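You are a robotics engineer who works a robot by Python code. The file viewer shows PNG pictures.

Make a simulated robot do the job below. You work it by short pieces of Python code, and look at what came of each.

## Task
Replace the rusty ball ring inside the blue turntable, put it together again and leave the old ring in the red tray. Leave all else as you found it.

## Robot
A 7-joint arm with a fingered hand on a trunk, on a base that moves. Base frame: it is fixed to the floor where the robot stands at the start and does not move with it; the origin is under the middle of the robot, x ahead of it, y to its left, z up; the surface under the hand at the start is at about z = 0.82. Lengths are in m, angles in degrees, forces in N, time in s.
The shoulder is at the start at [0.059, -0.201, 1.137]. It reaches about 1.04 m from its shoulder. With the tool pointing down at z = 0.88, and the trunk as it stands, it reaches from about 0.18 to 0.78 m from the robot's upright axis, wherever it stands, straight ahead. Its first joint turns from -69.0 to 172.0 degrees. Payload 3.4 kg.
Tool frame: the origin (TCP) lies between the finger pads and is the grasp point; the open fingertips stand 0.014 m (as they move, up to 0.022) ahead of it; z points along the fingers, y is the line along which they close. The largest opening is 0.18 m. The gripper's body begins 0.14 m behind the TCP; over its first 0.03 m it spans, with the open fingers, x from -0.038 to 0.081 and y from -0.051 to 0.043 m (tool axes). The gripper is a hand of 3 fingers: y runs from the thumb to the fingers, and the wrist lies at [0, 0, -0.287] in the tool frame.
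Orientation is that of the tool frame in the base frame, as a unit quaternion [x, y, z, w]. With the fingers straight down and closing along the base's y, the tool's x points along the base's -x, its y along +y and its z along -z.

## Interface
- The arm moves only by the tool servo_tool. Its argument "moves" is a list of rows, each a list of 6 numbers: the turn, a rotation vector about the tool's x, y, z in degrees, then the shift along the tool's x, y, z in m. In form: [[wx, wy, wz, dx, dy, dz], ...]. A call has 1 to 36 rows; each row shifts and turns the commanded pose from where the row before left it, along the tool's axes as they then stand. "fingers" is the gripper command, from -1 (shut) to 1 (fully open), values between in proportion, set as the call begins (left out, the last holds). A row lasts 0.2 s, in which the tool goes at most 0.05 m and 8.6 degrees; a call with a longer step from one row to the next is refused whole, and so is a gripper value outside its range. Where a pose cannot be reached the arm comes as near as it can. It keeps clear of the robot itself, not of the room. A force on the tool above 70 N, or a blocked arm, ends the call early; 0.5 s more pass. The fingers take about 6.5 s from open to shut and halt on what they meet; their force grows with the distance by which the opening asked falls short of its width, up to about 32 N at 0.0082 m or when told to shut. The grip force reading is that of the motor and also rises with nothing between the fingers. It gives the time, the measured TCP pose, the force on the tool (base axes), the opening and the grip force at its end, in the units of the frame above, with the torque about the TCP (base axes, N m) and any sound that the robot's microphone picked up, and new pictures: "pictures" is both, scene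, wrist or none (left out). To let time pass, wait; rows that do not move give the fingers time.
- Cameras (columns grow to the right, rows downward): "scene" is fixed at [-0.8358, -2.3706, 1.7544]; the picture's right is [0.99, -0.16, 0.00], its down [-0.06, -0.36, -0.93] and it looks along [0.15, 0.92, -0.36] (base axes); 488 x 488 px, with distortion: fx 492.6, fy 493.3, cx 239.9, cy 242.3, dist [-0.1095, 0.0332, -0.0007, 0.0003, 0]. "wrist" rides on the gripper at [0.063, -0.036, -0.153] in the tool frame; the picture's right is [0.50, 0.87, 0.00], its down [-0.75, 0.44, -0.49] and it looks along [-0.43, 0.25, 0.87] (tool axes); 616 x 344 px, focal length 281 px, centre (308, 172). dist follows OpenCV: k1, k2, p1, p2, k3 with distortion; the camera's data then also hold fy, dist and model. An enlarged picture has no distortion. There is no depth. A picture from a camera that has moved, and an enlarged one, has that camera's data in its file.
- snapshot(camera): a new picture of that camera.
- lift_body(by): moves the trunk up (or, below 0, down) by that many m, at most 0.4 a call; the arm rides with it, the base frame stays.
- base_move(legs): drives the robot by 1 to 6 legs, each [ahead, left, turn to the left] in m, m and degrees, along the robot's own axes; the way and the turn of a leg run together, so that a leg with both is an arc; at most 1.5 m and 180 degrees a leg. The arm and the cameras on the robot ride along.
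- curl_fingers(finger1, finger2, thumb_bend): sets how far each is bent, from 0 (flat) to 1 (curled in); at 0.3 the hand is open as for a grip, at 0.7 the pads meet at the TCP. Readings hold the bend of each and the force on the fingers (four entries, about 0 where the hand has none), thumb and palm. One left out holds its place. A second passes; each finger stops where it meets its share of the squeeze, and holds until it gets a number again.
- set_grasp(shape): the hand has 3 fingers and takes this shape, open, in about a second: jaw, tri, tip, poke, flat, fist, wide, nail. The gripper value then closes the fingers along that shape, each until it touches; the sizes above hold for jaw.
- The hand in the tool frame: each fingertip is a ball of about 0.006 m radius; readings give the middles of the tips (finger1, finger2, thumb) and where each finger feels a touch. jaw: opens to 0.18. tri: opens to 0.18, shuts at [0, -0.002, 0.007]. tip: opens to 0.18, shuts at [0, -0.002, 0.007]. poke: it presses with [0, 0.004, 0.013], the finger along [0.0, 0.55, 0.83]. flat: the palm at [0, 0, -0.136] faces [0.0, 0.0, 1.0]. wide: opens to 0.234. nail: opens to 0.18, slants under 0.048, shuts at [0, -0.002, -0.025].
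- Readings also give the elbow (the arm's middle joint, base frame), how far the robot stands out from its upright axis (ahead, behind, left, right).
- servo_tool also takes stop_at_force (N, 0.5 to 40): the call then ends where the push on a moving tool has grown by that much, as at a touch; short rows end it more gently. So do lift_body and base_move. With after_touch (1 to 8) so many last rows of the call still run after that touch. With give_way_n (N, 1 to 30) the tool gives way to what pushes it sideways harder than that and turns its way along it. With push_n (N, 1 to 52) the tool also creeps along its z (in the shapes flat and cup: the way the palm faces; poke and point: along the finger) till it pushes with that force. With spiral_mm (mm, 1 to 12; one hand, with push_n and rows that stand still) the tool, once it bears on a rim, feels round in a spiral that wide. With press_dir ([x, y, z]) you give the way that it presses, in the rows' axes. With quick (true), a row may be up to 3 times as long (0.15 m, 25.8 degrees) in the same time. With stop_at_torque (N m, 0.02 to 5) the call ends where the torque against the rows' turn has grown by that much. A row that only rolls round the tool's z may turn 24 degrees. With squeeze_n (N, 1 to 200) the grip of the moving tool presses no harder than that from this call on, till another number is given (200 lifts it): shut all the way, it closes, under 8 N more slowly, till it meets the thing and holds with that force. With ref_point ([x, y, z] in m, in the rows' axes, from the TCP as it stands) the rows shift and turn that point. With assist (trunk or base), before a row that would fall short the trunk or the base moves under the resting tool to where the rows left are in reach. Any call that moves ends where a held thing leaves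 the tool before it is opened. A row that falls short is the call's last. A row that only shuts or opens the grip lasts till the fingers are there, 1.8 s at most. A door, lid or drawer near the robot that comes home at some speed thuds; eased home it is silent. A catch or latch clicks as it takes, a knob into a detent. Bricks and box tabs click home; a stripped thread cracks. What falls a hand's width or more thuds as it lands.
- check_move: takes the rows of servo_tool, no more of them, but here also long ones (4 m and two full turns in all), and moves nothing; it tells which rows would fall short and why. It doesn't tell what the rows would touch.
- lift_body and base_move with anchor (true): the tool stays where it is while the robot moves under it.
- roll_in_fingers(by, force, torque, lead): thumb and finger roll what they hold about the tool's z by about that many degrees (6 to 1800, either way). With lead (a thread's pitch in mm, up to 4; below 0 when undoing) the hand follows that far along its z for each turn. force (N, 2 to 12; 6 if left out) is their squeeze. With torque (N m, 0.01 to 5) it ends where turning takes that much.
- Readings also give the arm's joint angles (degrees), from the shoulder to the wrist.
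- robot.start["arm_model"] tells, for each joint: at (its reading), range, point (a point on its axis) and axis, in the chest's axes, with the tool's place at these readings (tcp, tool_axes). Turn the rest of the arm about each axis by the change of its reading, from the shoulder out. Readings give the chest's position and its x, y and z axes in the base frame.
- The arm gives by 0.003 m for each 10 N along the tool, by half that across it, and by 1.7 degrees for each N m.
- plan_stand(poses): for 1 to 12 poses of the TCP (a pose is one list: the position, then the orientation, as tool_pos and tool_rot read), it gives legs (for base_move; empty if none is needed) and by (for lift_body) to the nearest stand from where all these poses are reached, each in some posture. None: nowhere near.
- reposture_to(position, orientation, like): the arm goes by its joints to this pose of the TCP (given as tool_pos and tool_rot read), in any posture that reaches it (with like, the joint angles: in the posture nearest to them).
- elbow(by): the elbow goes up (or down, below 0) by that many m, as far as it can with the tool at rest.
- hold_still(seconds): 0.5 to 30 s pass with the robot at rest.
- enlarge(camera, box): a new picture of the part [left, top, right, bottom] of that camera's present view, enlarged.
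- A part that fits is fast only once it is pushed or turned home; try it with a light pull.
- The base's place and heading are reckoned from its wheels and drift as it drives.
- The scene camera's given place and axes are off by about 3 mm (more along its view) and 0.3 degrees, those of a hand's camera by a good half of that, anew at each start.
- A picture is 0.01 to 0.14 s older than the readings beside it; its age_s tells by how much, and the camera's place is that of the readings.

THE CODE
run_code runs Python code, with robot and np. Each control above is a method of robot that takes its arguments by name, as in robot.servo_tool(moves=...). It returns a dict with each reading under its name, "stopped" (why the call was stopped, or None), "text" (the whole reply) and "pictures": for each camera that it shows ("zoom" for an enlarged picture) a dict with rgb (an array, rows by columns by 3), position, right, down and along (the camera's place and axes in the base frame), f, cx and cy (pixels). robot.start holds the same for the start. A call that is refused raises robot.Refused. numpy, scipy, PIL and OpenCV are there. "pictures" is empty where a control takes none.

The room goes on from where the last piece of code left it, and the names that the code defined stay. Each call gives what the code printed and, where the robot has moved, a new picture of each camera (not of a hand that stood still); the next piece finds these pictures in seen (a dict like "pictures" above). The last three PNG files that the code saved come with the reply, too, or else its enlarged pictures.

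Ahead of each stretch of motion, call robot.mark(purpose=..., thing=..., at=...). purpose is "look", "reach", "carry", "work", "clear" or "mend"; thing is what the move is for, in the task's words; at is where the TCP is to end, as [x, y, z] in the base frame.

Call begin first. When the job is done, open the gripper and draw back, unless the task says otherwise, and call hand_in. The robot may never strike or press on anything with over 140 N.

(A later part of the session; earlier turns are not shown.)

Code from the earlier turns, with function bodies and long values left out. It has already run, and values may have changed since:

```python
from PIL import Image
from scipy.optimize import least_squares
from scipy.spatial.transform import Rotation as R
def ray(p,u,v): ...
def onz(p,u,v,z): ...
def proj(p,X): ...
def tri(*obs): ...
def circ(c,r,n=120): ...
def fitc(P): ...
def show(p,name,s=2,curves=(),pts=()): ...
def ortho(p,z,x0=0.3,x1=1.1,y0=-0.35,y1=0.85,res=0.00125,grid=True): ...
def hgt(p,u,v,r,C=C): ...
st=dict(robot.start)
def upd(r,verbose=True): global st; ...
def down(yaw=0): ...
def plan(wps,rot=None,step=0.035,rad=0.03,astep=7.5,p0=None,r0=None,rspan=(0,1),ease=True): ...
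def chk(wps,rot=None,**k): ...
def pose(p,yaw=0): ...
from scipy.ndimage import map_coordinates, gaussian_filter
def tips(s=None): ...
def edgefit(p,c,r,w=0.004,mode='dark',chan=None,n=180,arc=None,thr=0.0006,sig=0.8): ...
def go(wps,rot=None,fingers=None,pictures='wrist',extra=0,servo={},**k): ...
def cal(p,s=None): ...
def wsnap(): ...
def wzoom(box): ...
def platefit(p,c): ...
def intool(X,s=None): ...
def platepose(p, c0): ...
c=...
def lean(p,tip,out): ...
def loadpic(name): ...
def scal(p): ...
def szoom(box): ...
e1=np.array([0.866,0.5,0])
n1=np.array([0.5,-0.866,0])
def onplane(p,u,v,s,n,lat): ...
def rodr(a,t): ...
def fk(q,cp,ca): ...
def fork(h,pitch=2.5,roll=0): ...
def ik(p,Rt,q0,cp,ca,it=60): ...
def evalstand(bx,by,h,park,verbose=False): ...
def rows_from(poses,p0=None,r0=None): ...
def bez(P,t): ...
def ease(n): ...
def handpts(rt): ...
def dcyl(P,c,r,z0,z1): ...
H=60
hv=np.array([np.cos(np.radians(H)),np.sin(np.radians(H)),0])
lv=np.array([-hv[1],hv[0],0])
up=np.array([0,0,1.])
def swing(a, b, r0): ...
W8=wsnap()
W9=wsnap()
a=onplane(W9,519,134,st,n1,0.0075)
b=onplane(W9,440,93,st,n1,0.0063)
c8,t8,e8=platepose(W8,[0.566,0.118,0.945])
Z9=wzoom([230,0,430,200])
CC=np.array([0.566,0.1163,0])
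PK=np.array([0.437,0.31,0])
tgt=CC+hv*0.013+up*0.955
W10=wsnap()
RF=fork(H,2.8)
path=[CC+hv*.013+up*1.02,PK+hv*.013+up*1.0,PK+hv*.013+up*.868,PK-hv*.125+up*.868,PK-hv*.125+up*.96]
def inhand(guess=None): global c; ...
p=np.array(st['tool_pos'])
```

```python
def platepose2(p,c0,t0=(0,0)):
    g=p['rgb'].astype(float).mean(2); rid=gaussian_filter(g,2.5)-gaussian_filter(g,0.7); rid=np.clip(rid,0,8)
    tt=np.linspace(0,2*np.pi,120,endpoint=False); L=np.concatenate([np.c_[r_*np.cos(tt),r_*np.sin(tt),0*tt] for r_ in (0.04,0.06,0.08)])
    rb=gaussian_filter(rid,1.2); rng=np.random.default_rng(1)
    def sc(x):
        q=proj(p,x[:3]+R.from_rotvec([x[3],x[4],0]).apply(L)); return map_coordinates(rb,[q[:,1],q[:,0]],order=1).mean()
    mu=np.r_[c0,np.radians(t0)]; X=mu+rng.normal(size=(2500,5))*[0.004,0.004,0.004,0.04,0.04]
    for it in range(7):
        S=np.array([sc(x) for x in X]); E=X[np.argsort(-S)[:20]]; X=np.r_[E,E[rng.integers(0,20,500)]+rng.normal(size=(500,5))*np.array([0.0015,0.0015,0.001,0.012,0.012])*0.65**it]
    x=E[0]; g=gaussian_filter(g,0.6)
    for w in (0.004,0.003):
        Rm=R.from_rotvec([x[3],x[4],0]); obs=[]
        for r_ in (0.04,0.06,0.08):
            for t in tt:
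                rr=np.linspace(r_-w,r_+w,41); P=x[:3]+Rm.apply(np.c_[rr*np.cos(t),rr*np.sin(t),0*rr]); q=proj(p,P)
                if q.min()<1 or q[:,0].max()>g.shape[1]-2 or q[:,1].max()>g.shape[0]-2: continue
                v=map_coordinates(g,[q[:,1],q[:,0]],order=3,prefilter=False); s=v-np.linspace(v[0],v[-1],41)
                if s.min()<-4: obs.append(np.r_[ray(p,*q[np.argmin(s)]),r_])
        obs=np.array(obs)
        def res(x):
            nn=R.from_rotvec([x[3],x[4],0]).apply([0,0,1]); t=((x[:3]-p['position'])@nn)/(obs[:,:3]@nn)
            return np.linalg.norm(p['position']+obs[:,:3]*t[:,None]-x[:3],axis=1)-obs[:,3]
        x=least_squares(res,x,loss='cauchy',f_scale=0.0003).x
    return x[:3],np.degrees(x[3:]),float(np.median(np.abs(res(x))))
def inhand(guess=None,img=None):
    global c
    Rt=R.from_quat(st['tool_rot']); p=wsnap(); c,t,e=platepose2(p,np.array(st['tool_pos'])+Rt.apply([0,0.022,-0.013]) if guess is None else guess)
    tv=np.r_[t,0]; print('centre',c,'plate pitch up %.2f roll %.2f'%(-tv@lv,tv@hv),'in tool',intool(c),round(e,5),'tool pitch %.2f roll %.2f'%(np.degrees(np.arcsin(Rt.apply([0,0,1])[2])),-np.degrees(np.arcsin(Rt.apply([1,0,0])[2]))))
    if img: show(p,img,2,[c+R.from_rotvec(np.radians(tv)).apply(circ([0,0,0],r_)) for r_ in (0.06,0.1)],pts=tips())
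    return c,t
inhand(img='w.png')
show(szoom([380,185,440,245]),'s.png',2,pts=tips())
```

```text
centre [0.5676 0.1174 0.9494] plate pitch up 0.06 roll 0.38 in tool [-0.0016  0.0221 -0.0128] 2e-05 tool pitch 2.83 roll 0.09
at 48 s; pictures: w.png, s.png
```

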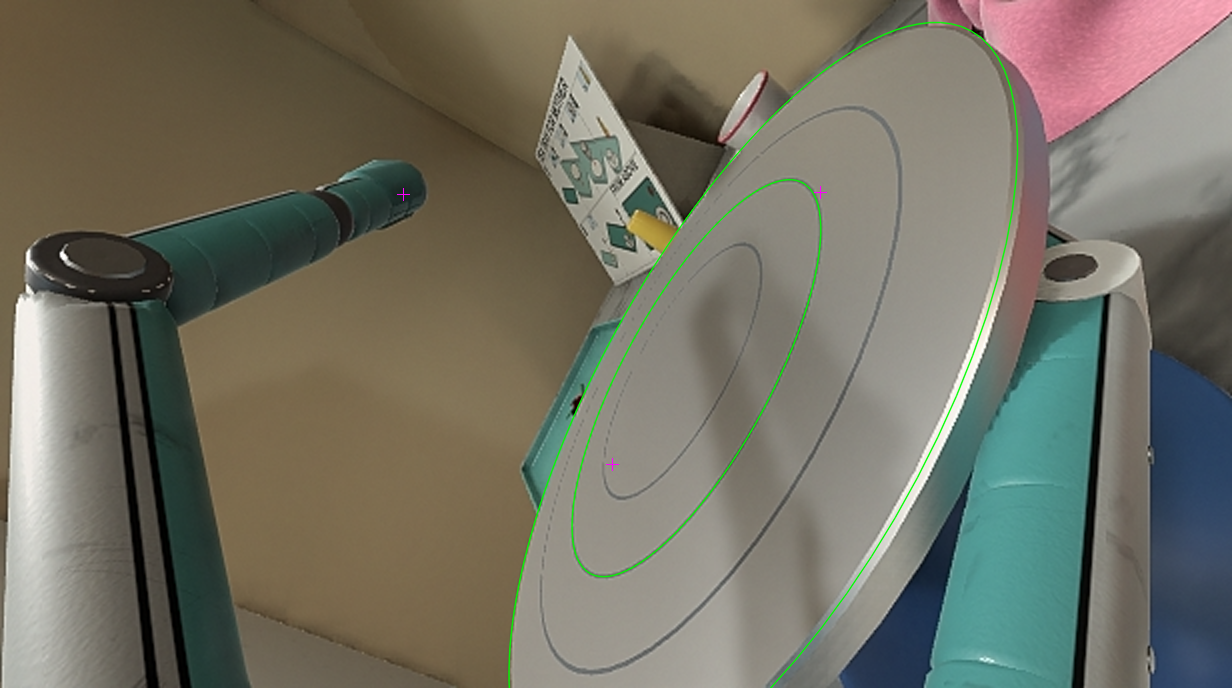

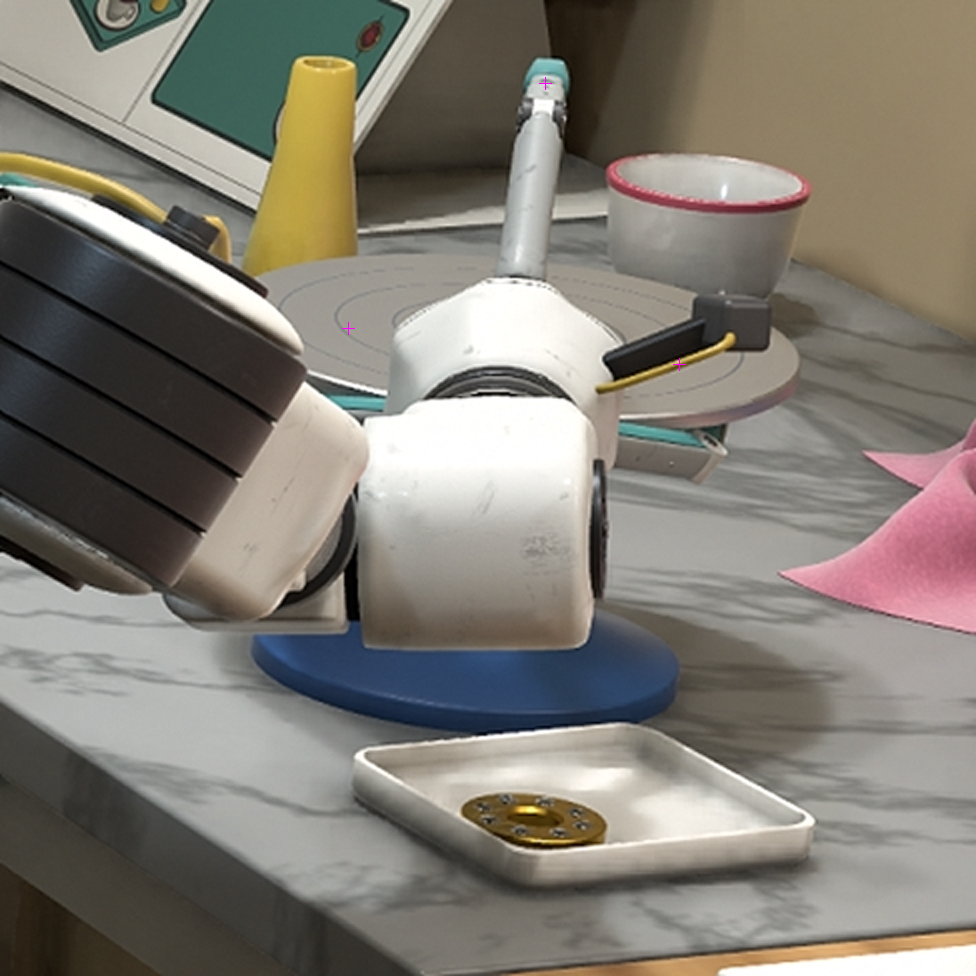

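```python
robot.mark(purpose='reach',thing='turntable plate',at=[float(x) for x in st['tool_pos']])
r=upd(robot.curl_fingers(thumb_bend=0.88)); print(r['bend'])
inhand(img='w.png')
```

```text
stopped None; time 49.3; tool_pos [0.5748, 0.1266, 0.9718]; tool_rot [-0.666, 0.179, -0.187, 0.7]; wrist_force [-1.5, 1.6, -1.3]; wrist_torque [0.09, -0.01, 0.0]; gripper_width 0.0765; grip_force 4.4; finger forces [3.7, 4.2, 0.1, 0.0, 0.1, 0.1]; fingertips [[0.057, 0.0337, 0.0069], [-0.0581, 0.0335, 0.0079], [0.0003, -0.0372, 0.0065]]; joint angles [80.9, 74.3, -104.5, 126.6, 58.8, 23.9, -172.5]; 
{'mean force': [-0.7, 0.8, -1.71], 'touch': [[0.0584, 0.0288, 0.0069], [-0.0582, 0.0284, 0.0079], None]}
[0.43, 0.43, 0.55]
centre [0.5676 0.117  0.9507] plate pitch up 0.92 roll 0.72 in tool [-0.0014  0.0205 -0.0129] 4e-05 tool pitch 2.83 roll 0.09
at 49 s; pictures: scene, wrist, w.png
```

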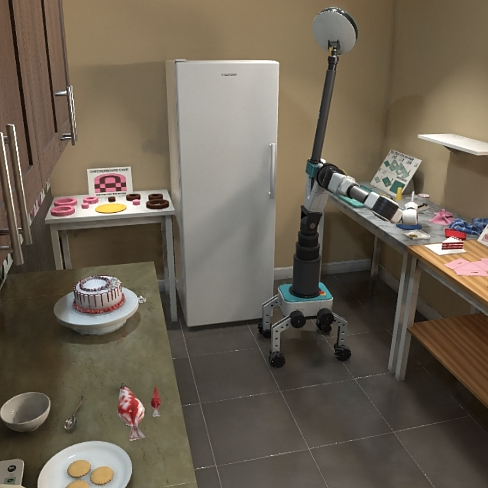

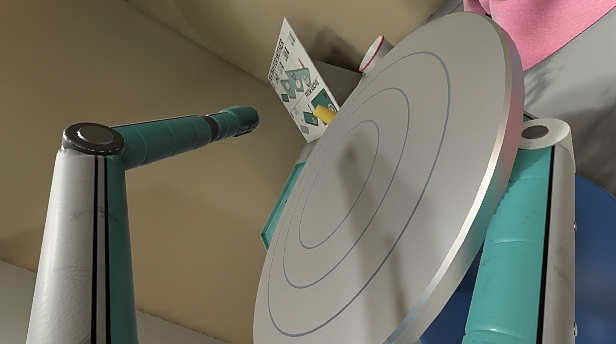

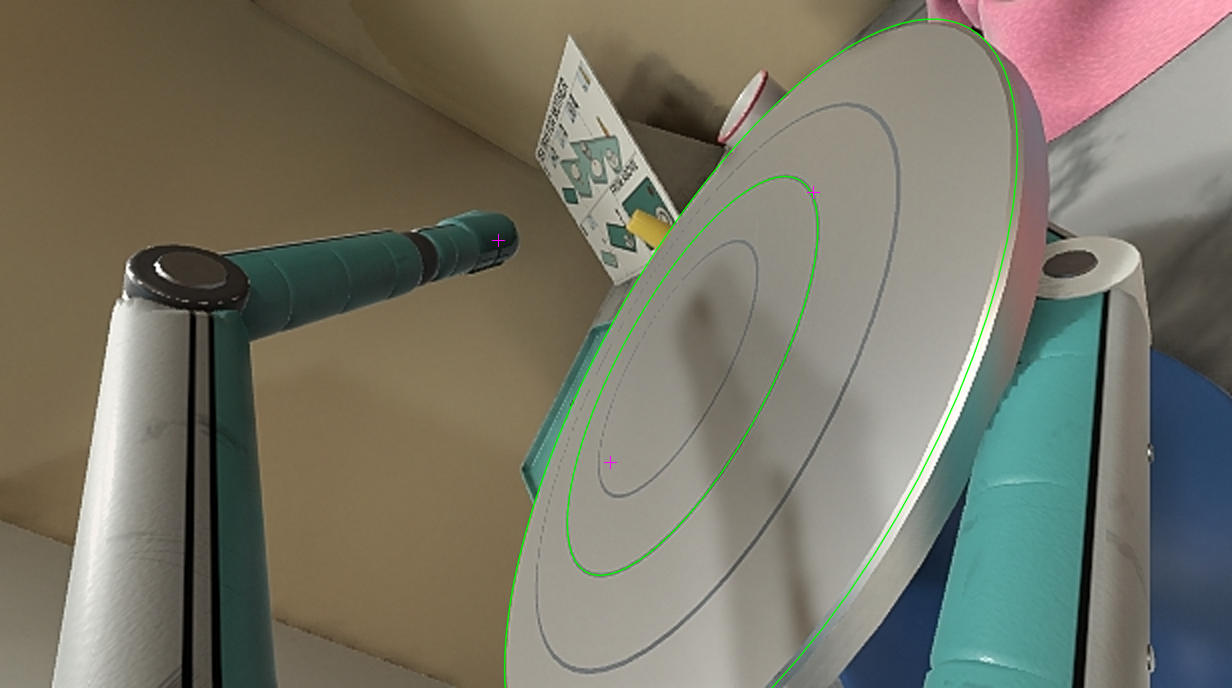

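```python
r=upd(robot.hold_still(seconds=0.5)); print(r['bend'])
show(wsnap(),'w.png',1)
```

```text
stopped None; time 49.8; tool_pos [0.5748, 0.1265, 0.9719]; tool_rot [-0.666, 0.179, -0.187, 0.7]; wrist_force [-1.4, 0.3, -1.3]; wrist_torque [0.1, -0.02, -0.03]; gripper_width 0.0764; grip_force 4.2; finger forces [3.8, 4.3, 0.0, 0.0, 0.0, 0.0]; fingertips [[0.057, 0.0337, 0.0069], [-0.0581, 0.0335, 0.0079], [0.0003, -0.0372, 0.0065]]; joint angles [80.9, 74.3, -104.5, 126.6, 58.8, 23.9, -172.5]; 
{'mean force': [-0.94, 1.05, -1.68], 'touch': [[0.0576, 0.0289, 0.0071], [-0.0582, 0.0276, 0.0084], None]}
[0.43, 0.43, 0.55]
at 50 s; pictures: scene, wrist, w.png
```

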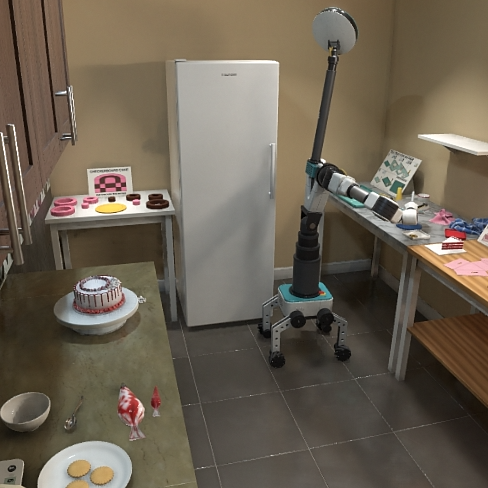

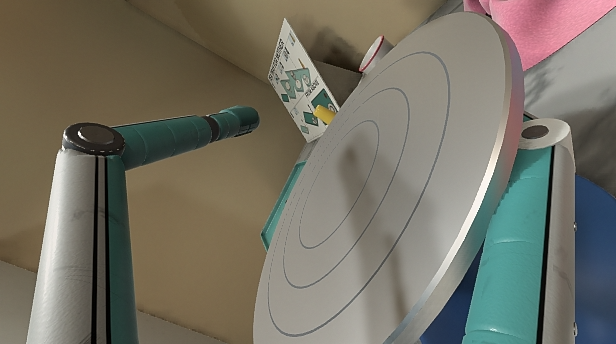

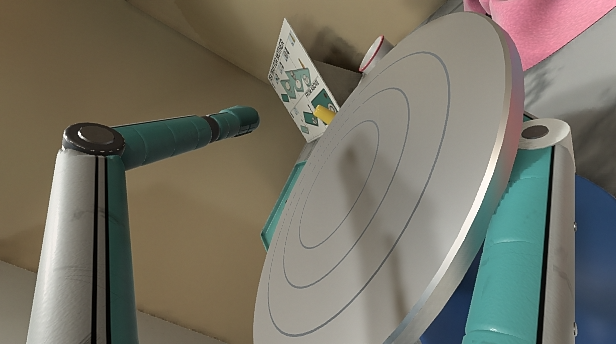

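```python
for i in range(3):
    b0=st['bend'][2]
    r=upd(robot.curl_fingers(thumb_bend=0.88)); print(r['bend'])
    if r['finger forces'][4]>1 or r['bend'][2]-b0<0.01: break
print(r['text'])
inhand(img='w.png')
```

```text
stopped None; time 51.0; tool_pos [0.5748, 0.1265, 0.9719]; tool_rot [-0.666, 0.179, -0.187, 0.7]; wrist_force [-1.1, 0.6, -2.5]; wrist_torque [0.1, -0.02, -0.02]; gripper_width 0.0614; grip_force 4.1; finger forces [3.6, 4.0, 0.0, 0.0, 0.0, 0.0]; fingertips [[0.057, 0.0337, 0.0069], [-0.0581, 0.0335, 0.0079], [0.0001, -0.0164, 0.0019]]; joint angles [80.9, 74.3, -104.5, 126.6, 58.8, 23.9, -172.5]; 
{'mean force': [-1.03, 0.59, -1.67], 'touch': [[0.0579, 0.0285, 0.0067], [-0.0581, 0.028, 0.0076], None]}
[0.43, 0.43, 0.62]
stopped None; time 52.0; tool_pos [0.5748, 0.1265, 0.9719]; tool_rot [-0.666, 0.179, -0.187, 0.7]; wrist_force [-1.2, 1.4, -1.5]; wrist_torque [0.08, -0.03, -0.03]; gripper_width 0.0517; grip_force 4.1; finger forces [3.7, 4.0, 0.0, 0.0, 0.1, 0.0]; fingertips [[0.057, 0.0337, 0.0069], [-0.0581, 0.0335, 0.0079], [-0.0003, 0.0033, -0.0043]]; joint angles [80.9, 74.3, -104.5, 126.6, 58.8, 23.9, -172.5]; 
{'mean force': [-1.28, 0.61, -1.21], 'touch': [[0.0584, 0.0292, 0.0067], [-0.0575, 0.0283, 0.0079], None]}
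[0.43, 0.43, 0.67]
stopped None; time 52.9; tool_pos [0.5748, 0.1266, 0.972]; tool_rot [-0.666, 0.179, -0.187, 0.7]; wrist_force [-1.7, 0.7, -1.0]; wrist_torque [0.14, -0.07, -0.04]; gripper_width 0.0475; grip_force 5.1; finger forces [3.9, 4.3, 0.1, 0.1, 1.0, 0.0]; fingertips [[0.057, 0.0337, 0.0069], [-0.0581, 0.0335, 0.0079], [0.0002, 0.0158, -0.0076]]; joint angles [80.9, 74.3, -104.5, 126.6, 58.8, 23.9, -172.5]; 
{'mean force': [-1.64, 0.64, -1.38], 'touch': [[0.0587, 0.0299, 0.0073], [-0.0574, 0.0279, 0.0082], [0.0, 0.021, -0.0078]]}
[0.43, 0.43, 0.87]
time: 52.9
tool_pos: [0.5748, 0.1266, 0.972]
tool_rot: [-0.666, 0.179, -0.187, 0.7]
wrist_force: [-1.7, 0.7, -1.0]
mean force: [-1.64, 0.64, -1.38]
wrist_torque: [0.14, -0.07, -0.04]
gripper_width: 0.0475
grip_force: 5.1
shape: fingers
bend: [0.43, 0.43, 0.87]
finger forces: [3.9, 4.3, 0.1, 0.1, 1.0, 0.0]
fingertips: [[0.057, 0.0337, 0.0069], [-0.0581, 0.0335, 0.0079], [0.0002, 0.0158, -0.0076]]
touch: [[0.0587, 0.0299, 0.0073], [-0.0574, 0.0279, 0.0082], [0.0, 0.021, -0.0078]]
joint angles: [80.9, 74.3, -104.5, 126.6, 58.8, 23.9, -172.5]
elbow: [0.1626, -0.34, 1.0914]
trunk travel left (down, up): [-0.246, 0.296]
robot x, y, heading: [-0.0154, 0.2244, -0.2]
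stands out: [0.653, 0.262, 0.249, 0.644]
chest position: [0.0286, 0.2172, 1.1394]
chest axes: [[0.9912, -0.0077, -0.1322], [0.0085, 0.9999, 0.0053], [0.1321, -0.0063, 0.9912]]
centre [0.5677 0.1171 0.9508] plate pitch up 0.94 roll 0.72 in tool [-0.0014  0.0205 -0.0128] 4e-05 tool pitch 2.83 roll 0.09
at 53 s; pictures: scene, wrist, w.png
```

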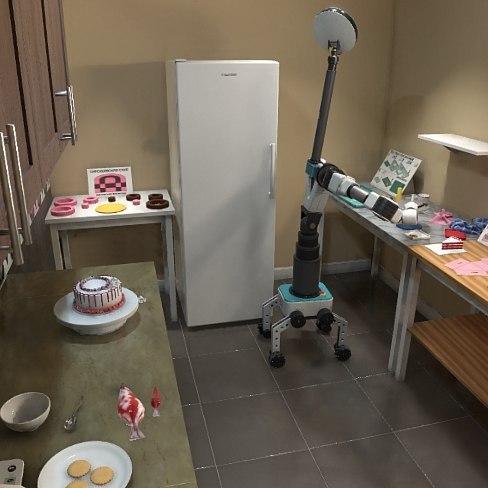

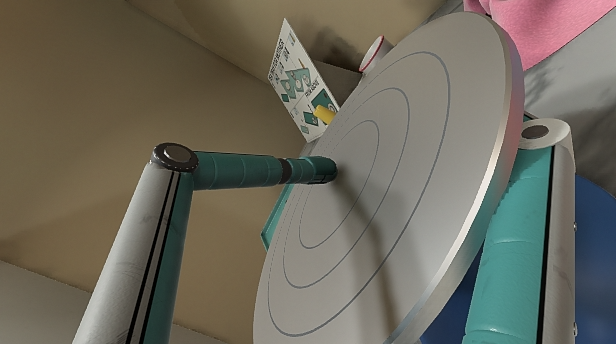

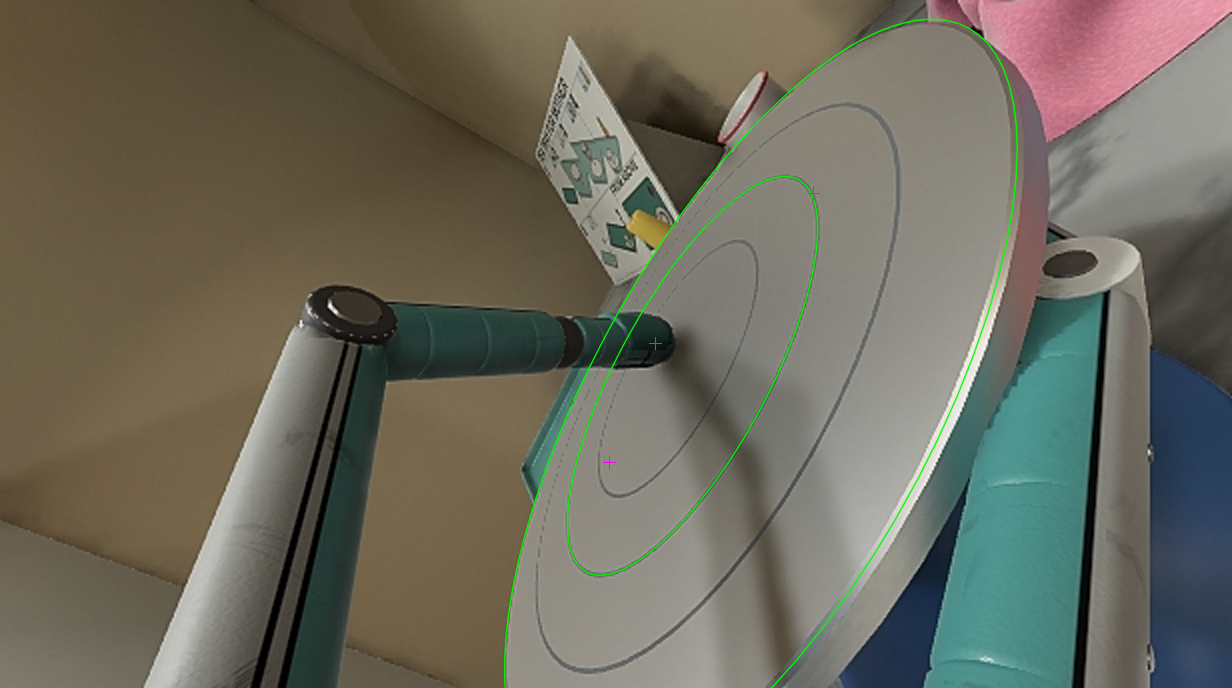

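```python
r=upd(robot.curl_fingers(thumb_bend=1.0)); print(r['bend']); c_on,t_on=inhand(); st_on=st
robot.mark(purpose='carry',thing='turntable plate',at=[0.575,0.127,1.03])
p=np.array(st['tool_pos'])
r=go([p+up*0.06],step=0.009); inhand()
show(szoom([385,190,435,240]),'s.png',2,pts=tips())
```

```text
stopped None; time 53.8; tool_pos [0.5749, 0.1266, 0.9719]; tool_rot [-0.666, 0.179, -0.187, 0.7]; wrist_force [-1.0, 1.3, -1.0]; wrist_torque [0.14, 0.01, 0.0]; gripper_width 0.0474; grip_force 6.5; finger forces [4.6, 5.3, 0.0, 0.0, 2.9, 0.0]; fingertips [[0.0578, 0.0361, 0.007], [-0.0579, 0.0336, 0.0085], [0.0005, 0.0179, -0.0087]]; joint angles [80.9, 74.3, -104.5, 126.6, 58.8, 23.9, -172.4]; 
{'mean force': [-0.94, 0.84, -0.72], 'touch': [[0.0584, 0.0319, 0.0068], [-0.0578, 0.0298, 0.0082], [0.0007, 0.0231, -0.0092]]}
[0.43, 0.43, 0.88]
centre [0.5677 0.117  0.9491] plate pitch up 0.44 roll 1.30 in tool [-0.0014  0.0222 -0.013 ] 1e-05 tool pitch 2.83 roll 0.09
stopped None; time 56.6; tool_pos [0.5723, 0.1278, 1.0316]; tool_rot [-0.666, 0.178, -0.187, 0.7]; wrist_force [0.4, -0.3, -7.2]; wrist_torque [0.05, -0.05, 0.02]; gripper_width 0.0477; grip_force 6.1; finger forces [4.6, 5.3, 0.0, 0.0, 2.4, 0.0]; fingertips [[0.0576, 0.036, 0.0061], [-0.0587, 0.036, 0.0071], [0.0003, 0.0189, -0.0084]]; joint angles [84.7, 76.9, -99.9, 130.5, 58.2, 18.0, -166.0]; 
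{'touch': [[0.0572, 0.0318, 0.0073], [-0.0581, 0.0312, 0.0071], [0.0, 0.0243, -0.01]], "joints allow a turn about the tool's z of": [350.0, -110.0]}
centre [0.5683 0.1186 1.01  ] plate pitch up -0.05 roll 0.44 in tool [ 0.0011  0.0211 -0.011 ] 2e-05 tool pitch 2.85 roll 0.01
at 57 s; pictures: scene, wrist, s.png
```

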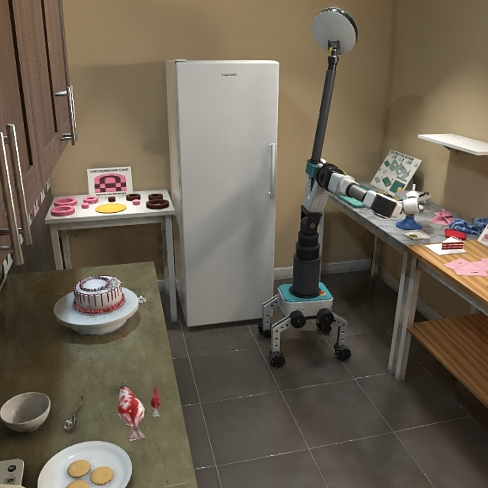

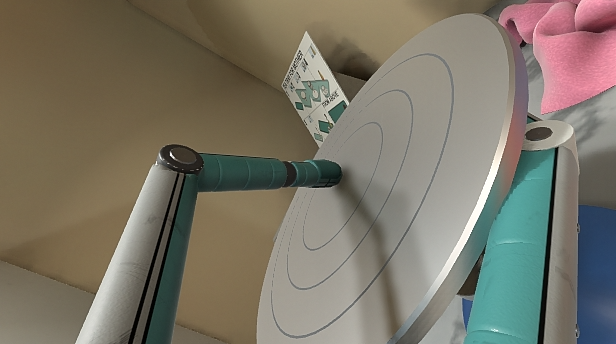

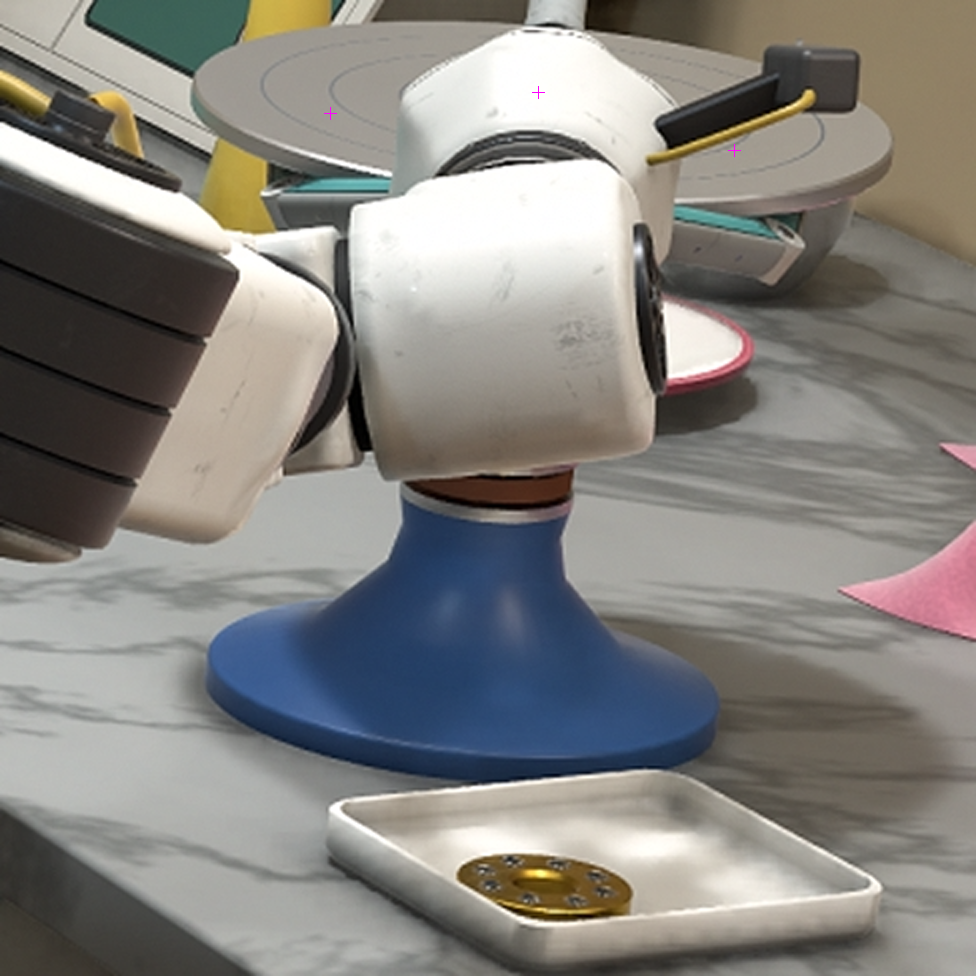

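```python
park=PK+hv*0.011
robot.mark(purpose='carry',thing='turntable plate',at=[float(park[0]),float(park[1]),0.879])
p=np.array(st['tool_pos']); d=(park-p)*[1,1,0]; d/=np.linalg.norm(d)
r=go([p+d*0.015+up*0.006],step=0.005,ease=False,servo=dict(stop_at_force=3))
if not r['stopped']:
    r=go([park-d*0.06+up*1.02,park+up*0.99,park+up*0.96],step=0.02,rad=0.05); inhand()
show(szoom([350,175,430,255]),'s.png',2,pts=tips())
show(szoom([398,200,420,222]),'s2.png',2)
```

```text
stopped None; time 58.1; tool_pos [0.564, 0.1392, 1.0399]; tool_rot [-0.666, 0.178, -0.187, 0.7]; wrist_force [0.2, -0.1, -7.0]; wrist_torque [0.08, -0.04, 0.0]; gripper_width 0.0477; grip_force 6.3; finger forces [4.7, 5.3, 0.1, 0.0, 2.4, 0.1]; fingertips [[0.0576, 0.036, 0.0061], [-0.0587, 0.036, 0.0071], [0.0003, 0.0189, -0.0084]]; joint angles [85.7, 77.1, -99.2, 133.7, 66.6, 15.6, -173.5]; 
{'touch': [[0.0581, 0.0319, 0.007], [-0.058, 0.0312, 0.007], [-0.0004, 0.0241, -0.0097]], "joints allow a turn about the tool's z of": [350.0, -120.0]}
stopped None; time 62.4; tool_pos [0.4428, 0.3219, 0.9601]; tool_rot [-0.666, 0.179, -0.188, 0.699]; wrist_force [-0.4, 0.5, -7.2]; wrist_torque [0.1, -0.06, 0.02]; gripper_width 0.0477; grip_force 5.8; finger forces [4.6, 5.4, 0.1, 0.0, 2.4, 0.0]; fingertips [[0.0576, 0.036, 0.0061], [-0.0587, 0.036, 0.0071], [0.0003, 0.0189, -0.0084]]; joint angles [18.6, 42.9, -56.6, 137.8, -9.6, -14.2, -138.9]; 
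{'touch': [[0.0588, 0.0316, 0.007], [-0.058, 0.0309, 0.0073], [0.0004, 0.0242, -0.0102]], "joints allow a turn about the tool's z of": [350.0, -120.0]}
centre [0.4371 0.3116 0.9364] plate pitch up -0.23 roll 0.21 in tool [ 0.0003  0.0231 -0.0129] 2e-05 tool pitch 2.77 roll -0.01
at 62 s; pictures: scene, wrist, s.png, s2.png
```

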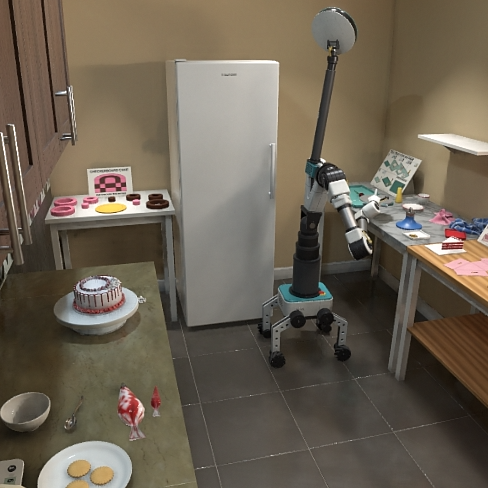

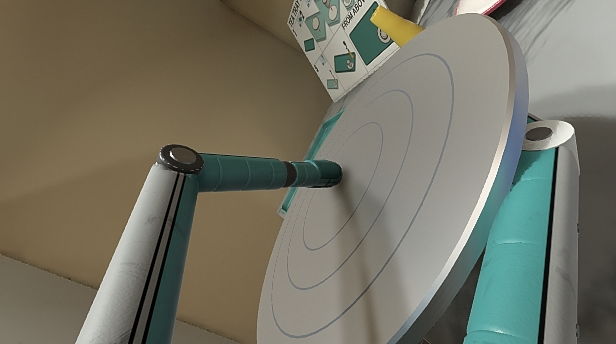

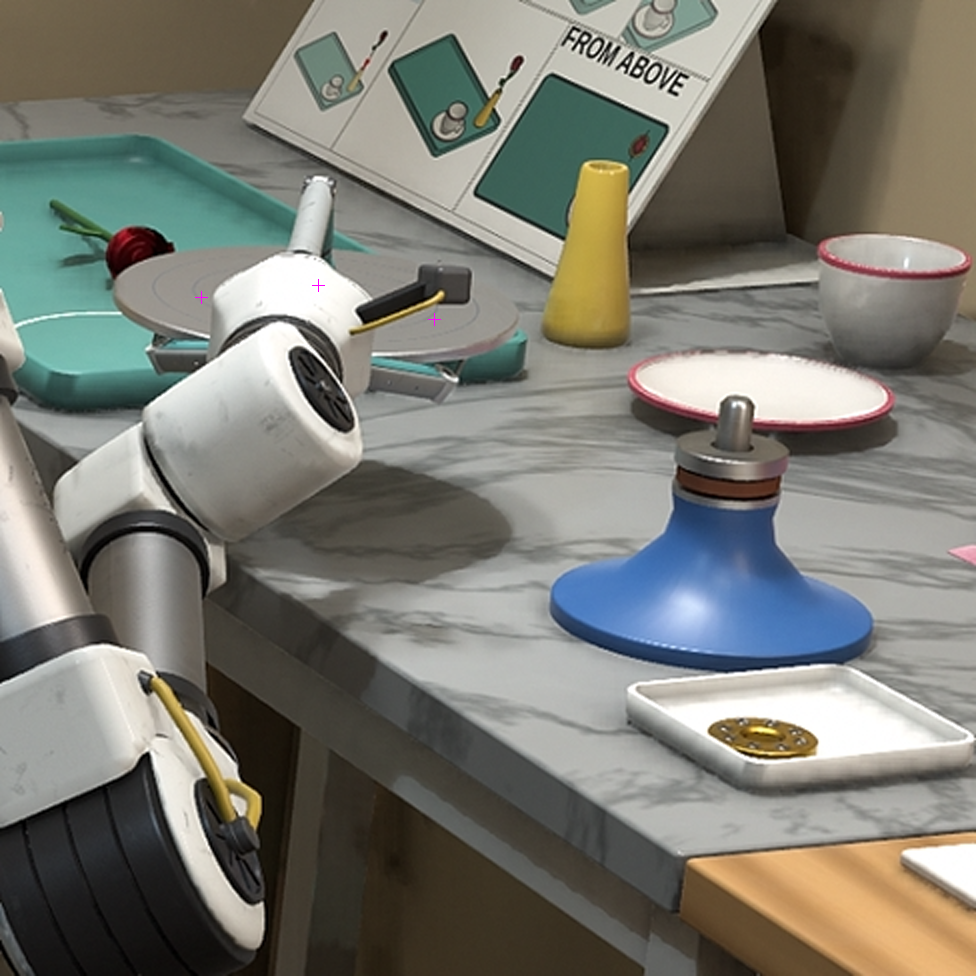

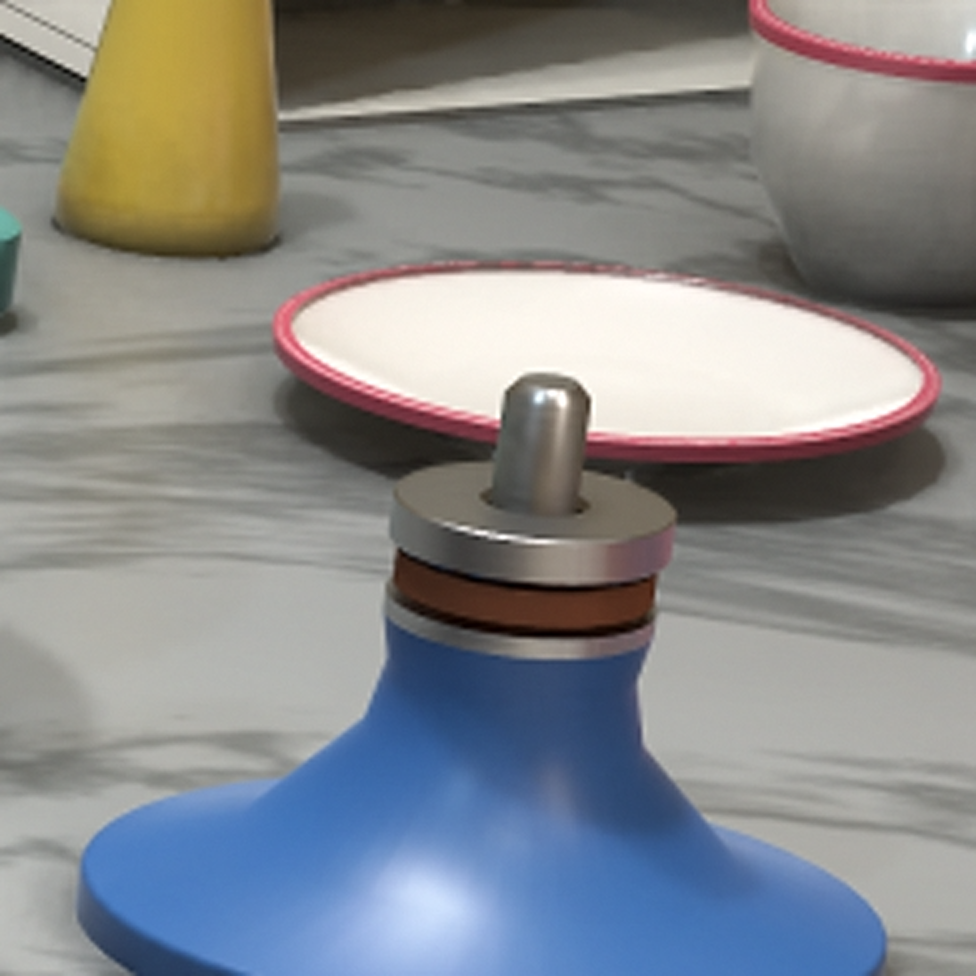

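```python
print(st['elbow']); print(fk(st['joint angles'],np.array(st['chest position']),st['chest axes'])[2])
p=np.array(st['tool_pos']); pk=p*[1,1,0]
t_=robot.check_move(moves=plan([pk+up*0.874,pk-hv*0.125+up*0.874,pk-hv*0.125+up*0.96],step=0.02,rad=0.005))['text']; print(t_)
r=go([pk+up*0.889],step=0.015); inhand()
r=go([pk+up*0.875],step=0.002,ease=False,servo=dict(stop_at_force=6)); inhand()
show(szoom([355,190,410,245]),'s.png',2,pts=tips())
```

```text
[0.1181, -0.2199, 0.8496]
[[ 0.0414  0.0973  1.1389]
 [ 0.0407  0.0224  1.1388]
 [ 0.0567 -0.0563  1.0558]
 [ 0.1152 -0.2202  0.8478]
 [ 0.1722 -0.1168  0.848 ]
 [ 0.296   0.0767  0.9478]
 [ 0.3234  0.1244  0.9505]]
every row is in reach
fingertips at the last pose, as now bent (base frame): [[0.435, 0.19, 0.923], [0.335, 0.248, 0.924], [0.377, 0.205, 0.94]]
stopped None; time 64.2; tool_pos [0.4429, 0.319, 0.8897]; tool_rot [-0.666, 0.179, -0.188, 0.699]; wrist_force [0.1, 0.9, -8.0]; wrist_torque [0.09, -0.07, -0.01]; gripper_width 0.0477; grip_force 5.9; finger forces [4.6, 5.4, 0.1, 0.0, 2.4, 0.1]; fingertips [[0.0576, 0.036, 0.0061], [-0.0587, 0.036, 0.0071], [0.0003, 0.0189, -0.0084]]; joint angles [10.3, 40.3, -53.8, 128.9, -13.9, -3.6, -141.3]; 
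{'touch': [[0.0583, 0.0316, 0.0073], [-0.0579, 0.0316, 0.007], [0.0004, 0.024, -0.0104]], "joints allow a turn about the tool's z of": [330.0, -100.0]}
centre [0.4368 0.3108 0.8652] plate pitch up -0.11 roll 0.28 in tool [-0.0012  0.024  -0.0114] 2e-05 tool pitch 2.77 roll -0.01
stopped stopped in row 8: the force on the tool changed by as much as was asked; the commanded pose now lies on the row's line, as far along as the tool got; time 66.6; tool_pos [0.4412, 0.3224, 0.8781]; tool_rot [-0.667, 0.179, -0.186, 0.699]; wrist_force [0.0, 0.4, -3.9]; wrist_torque [0.01, 0.03, 0.03]; gripper_width 0.0476; grip_force 5.3; finger forces [3.9, 3.8, 0.1, 0.0, 4.2, 0.1]; fingertips [[0.0583, 0.0336, 0.0063], [-0.0578, 0.035, 0.0069], [-0.0002, 0.0182, -0.0084]]; joint angles [9.6, 39.5, -53.9, 127.3, -14.5, -2.5, -141.6]; 
{'touch': [[0.0589, 0.0296, 0.0067], [-0.0575, 0.0294, 0.0068], [-0.0003, 0.0223, -0.0088]], "joints allow a turn about the tool's z of": [340.0, -90.0], 'stopped in row 8': "the force on the tool changed by as much as was asked; the commanded pose now lies on the row's line, as far along as the tool got"}
centre [0.436  0.3121 0.8555] plate pitch up -0.09 roll 0.18 in tool [ 0.0007  0.0221 -0.0126] 3e-05 tool pitch 2.65 roll 0.12
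at 67 s; pictures: scene, wrist, s.png
```

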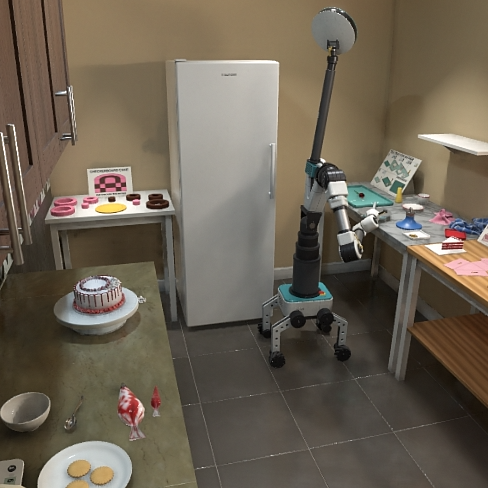

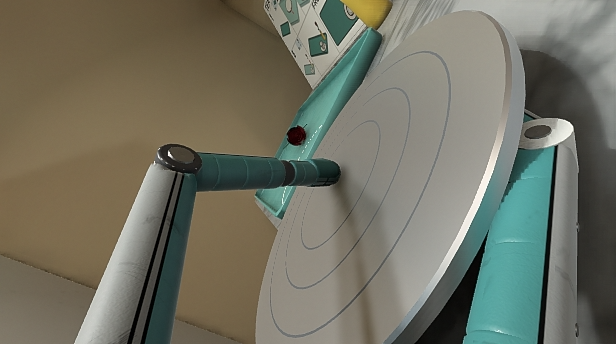

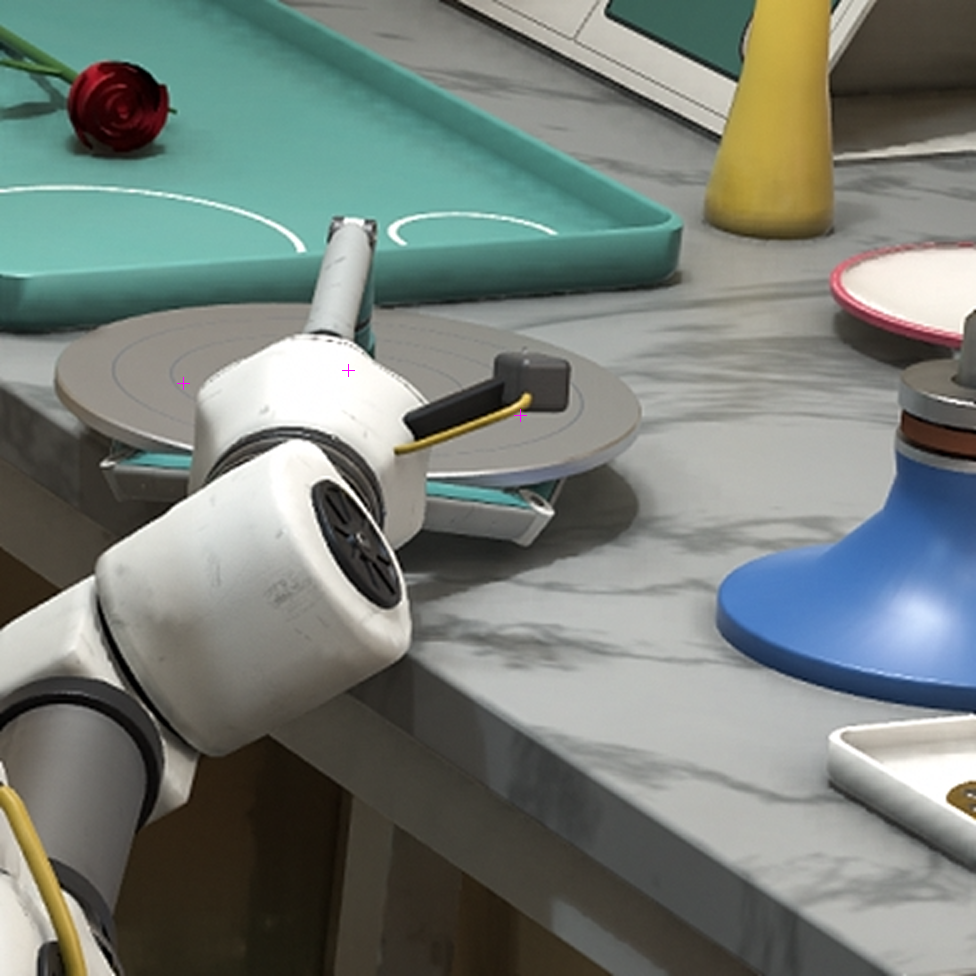

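```python
st_park=st; c_park=c.copy()
robot.mark(purpose='clear',thing='turntable plate',at=[0.38,0.215,0.875])
r=upd(robot.curl_fingers(thumb_bend=0.45))
p=np.array(st['tool_pos'])
r=go([p-up*0.0055-hv*0.001],fork(H,0.8),step=0.003,ease=False,extra=1); inhand(c_park)
```

```text
stopped None; time 68.3; tool_pos [0.4413, 0.3225, 0.8779]; tool_rot [-0.666, 0.178, -0.188, 0.699]; wrist_force [-0.3, -0.1, -7.2]; wrist_torque [0.06, -0.03, 0.02]; gripper_width 0.0576; grip_force 3.2; finger forces [3.3, 3.5, 0.0, 0.0, 0.0, 0.0]; fingertips [[0.0592, 0.034, 0.0074], [-0.0587, 0.0339, 0.0068], [-0.0002, -0.0088, 0.0034]]; joint angles [9.4, 39.4, -53.7, 127.2, -14.6, -2.3, -141.7]; 
{'mean force': [-0.29, -0.26, -5.94], 'touch': [[0.0582, 0.0285, 0.0069], [-0.0583, 0.0298, 0.0064], None]}
stopped None; time 69.5; tool_pos [0.4423, 0.3207, 0.8742]; tool_rot [-0.679, 0.183, -0.182, 0.688]; wrist_force [-0.3, 1.0, -1.9]; wrist_torque [0.04, 0.01, 0.02]; gripper_width 0.0642; grip_force 1.2; finger forces [1.3, 1.0, 0.1, 0.1, 0.0, 0.0]; fingertips [[0.0578, 0.031, 0.0073], [-0.0584, 0.0321, 0.0073], [0.0, -0.0237, 0.0068]]; joint angles [11.0, 41.0, -55.2, 128.2, -14.1, -4.7, -140.5]; 
{'touch': [[0.0583, 0.0257, 0.0062], [-0.0583, 0.0257, 0.0071], None], "joints allow a turn about the tool's z of": [330.0, -100.0]}
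centre [0.4359 0.3119 0.855 ] plate pitch up -0.12 roll 0.07 in tool [-0.001  0.019 -0.011] 2e-05 tool pitch 0.68 roll 0.27
at 70 s; pictures: scene, wrist
```

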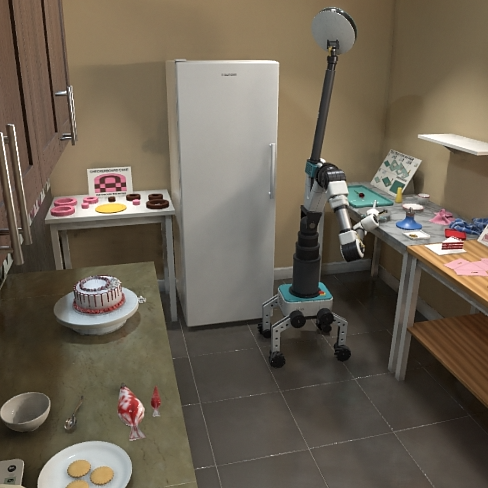

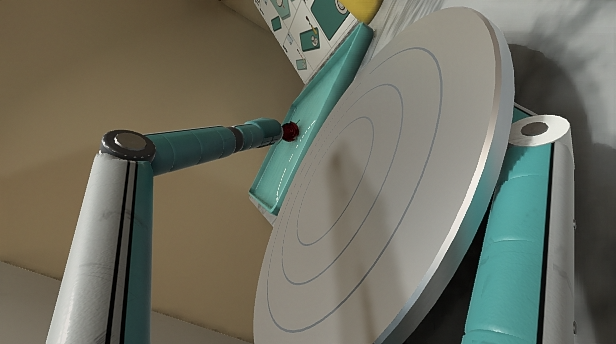

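```python
p=np.array(st['tool_pos'])
r=go([p-up*0.003-hv*0.002,p-up*0.003-hv*0.012],step=0.004,ease=False,rad=0.002)
if max(r['finger forces'])<0.8:
    st_free=st
    p=np.array(st['tool_pos']); r=go([p-hv*0.115],step=0.02)
c_park2,_=inhand(c_park,img='w.png')
show(szoom([350,180,430,260]),'s.png',2,pts=tips())
```

```text
stopped stopped in row 3: the held thing left the tool; the commanded pose is now the measured one; time 70.4; tool_pos [0.4381, 0.3143, 0.8688]; tool_rot [-0.679, 0.183, -0.183, 0.687]; wrist_force [0.1, 0.7, 0.3]; wrist_torque [-0.01, 0.01, 0.01]; gripper_width 0.0755; grip_force 0.0; finger forces [0.1, 0.1, 0.0, 0.1, 0.0, 0.0]; fingertips [[0.0574, 0.0278, 0.0075], [-0.0568, 0.0304, 0.0067], [0.0002, -0.0417, 0.0093]]; joint angles [9.6, 41.6, -54.3, 128.2, -14.5, -3.7, -140.7]; 
{"joints allow a turn about the tool's z of": [340.0, -90.0], 'stopped in row 3': 'the held thing left the tool; the commanded pose is now the measured one'}
stopped None; time 72.6; tool_pos [0.3808, 0.2152, 0.8691]; tool_rot [-0.679, 0.183, -0.183, 0.687]; wrist_force [0.4, -0.1, 0.0]; wrist_torque [0.02, 0.02, 0.01]; gripper_width 0.0931; grip_force 0.0; finger forces [0.0, 0.0, 0.0, 0.1, 0.0, 0.0]; fingertips [[0.0574, 0.0278, 0.0075], [-0.0568, 0.0304, 0.0067], [-0.0001, -0.0627, 0.0069]]; joint angles [-14.5, 53.5, -34.2, 134.4, -15.4, 10.4, -140.7]; 
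{"joints allow a turn about the tool's z of": [360.0, -80.0]}
centre [0.4438 0.3186 0.8666] plate pitch up -7.15 roll -0.62 in tool [0.0029 0.0039 0.121 ] 0.00056 tool pitch 0.63 roll 0.17
at 73 s; pictures: scene, wrist, w.png, s.png
```

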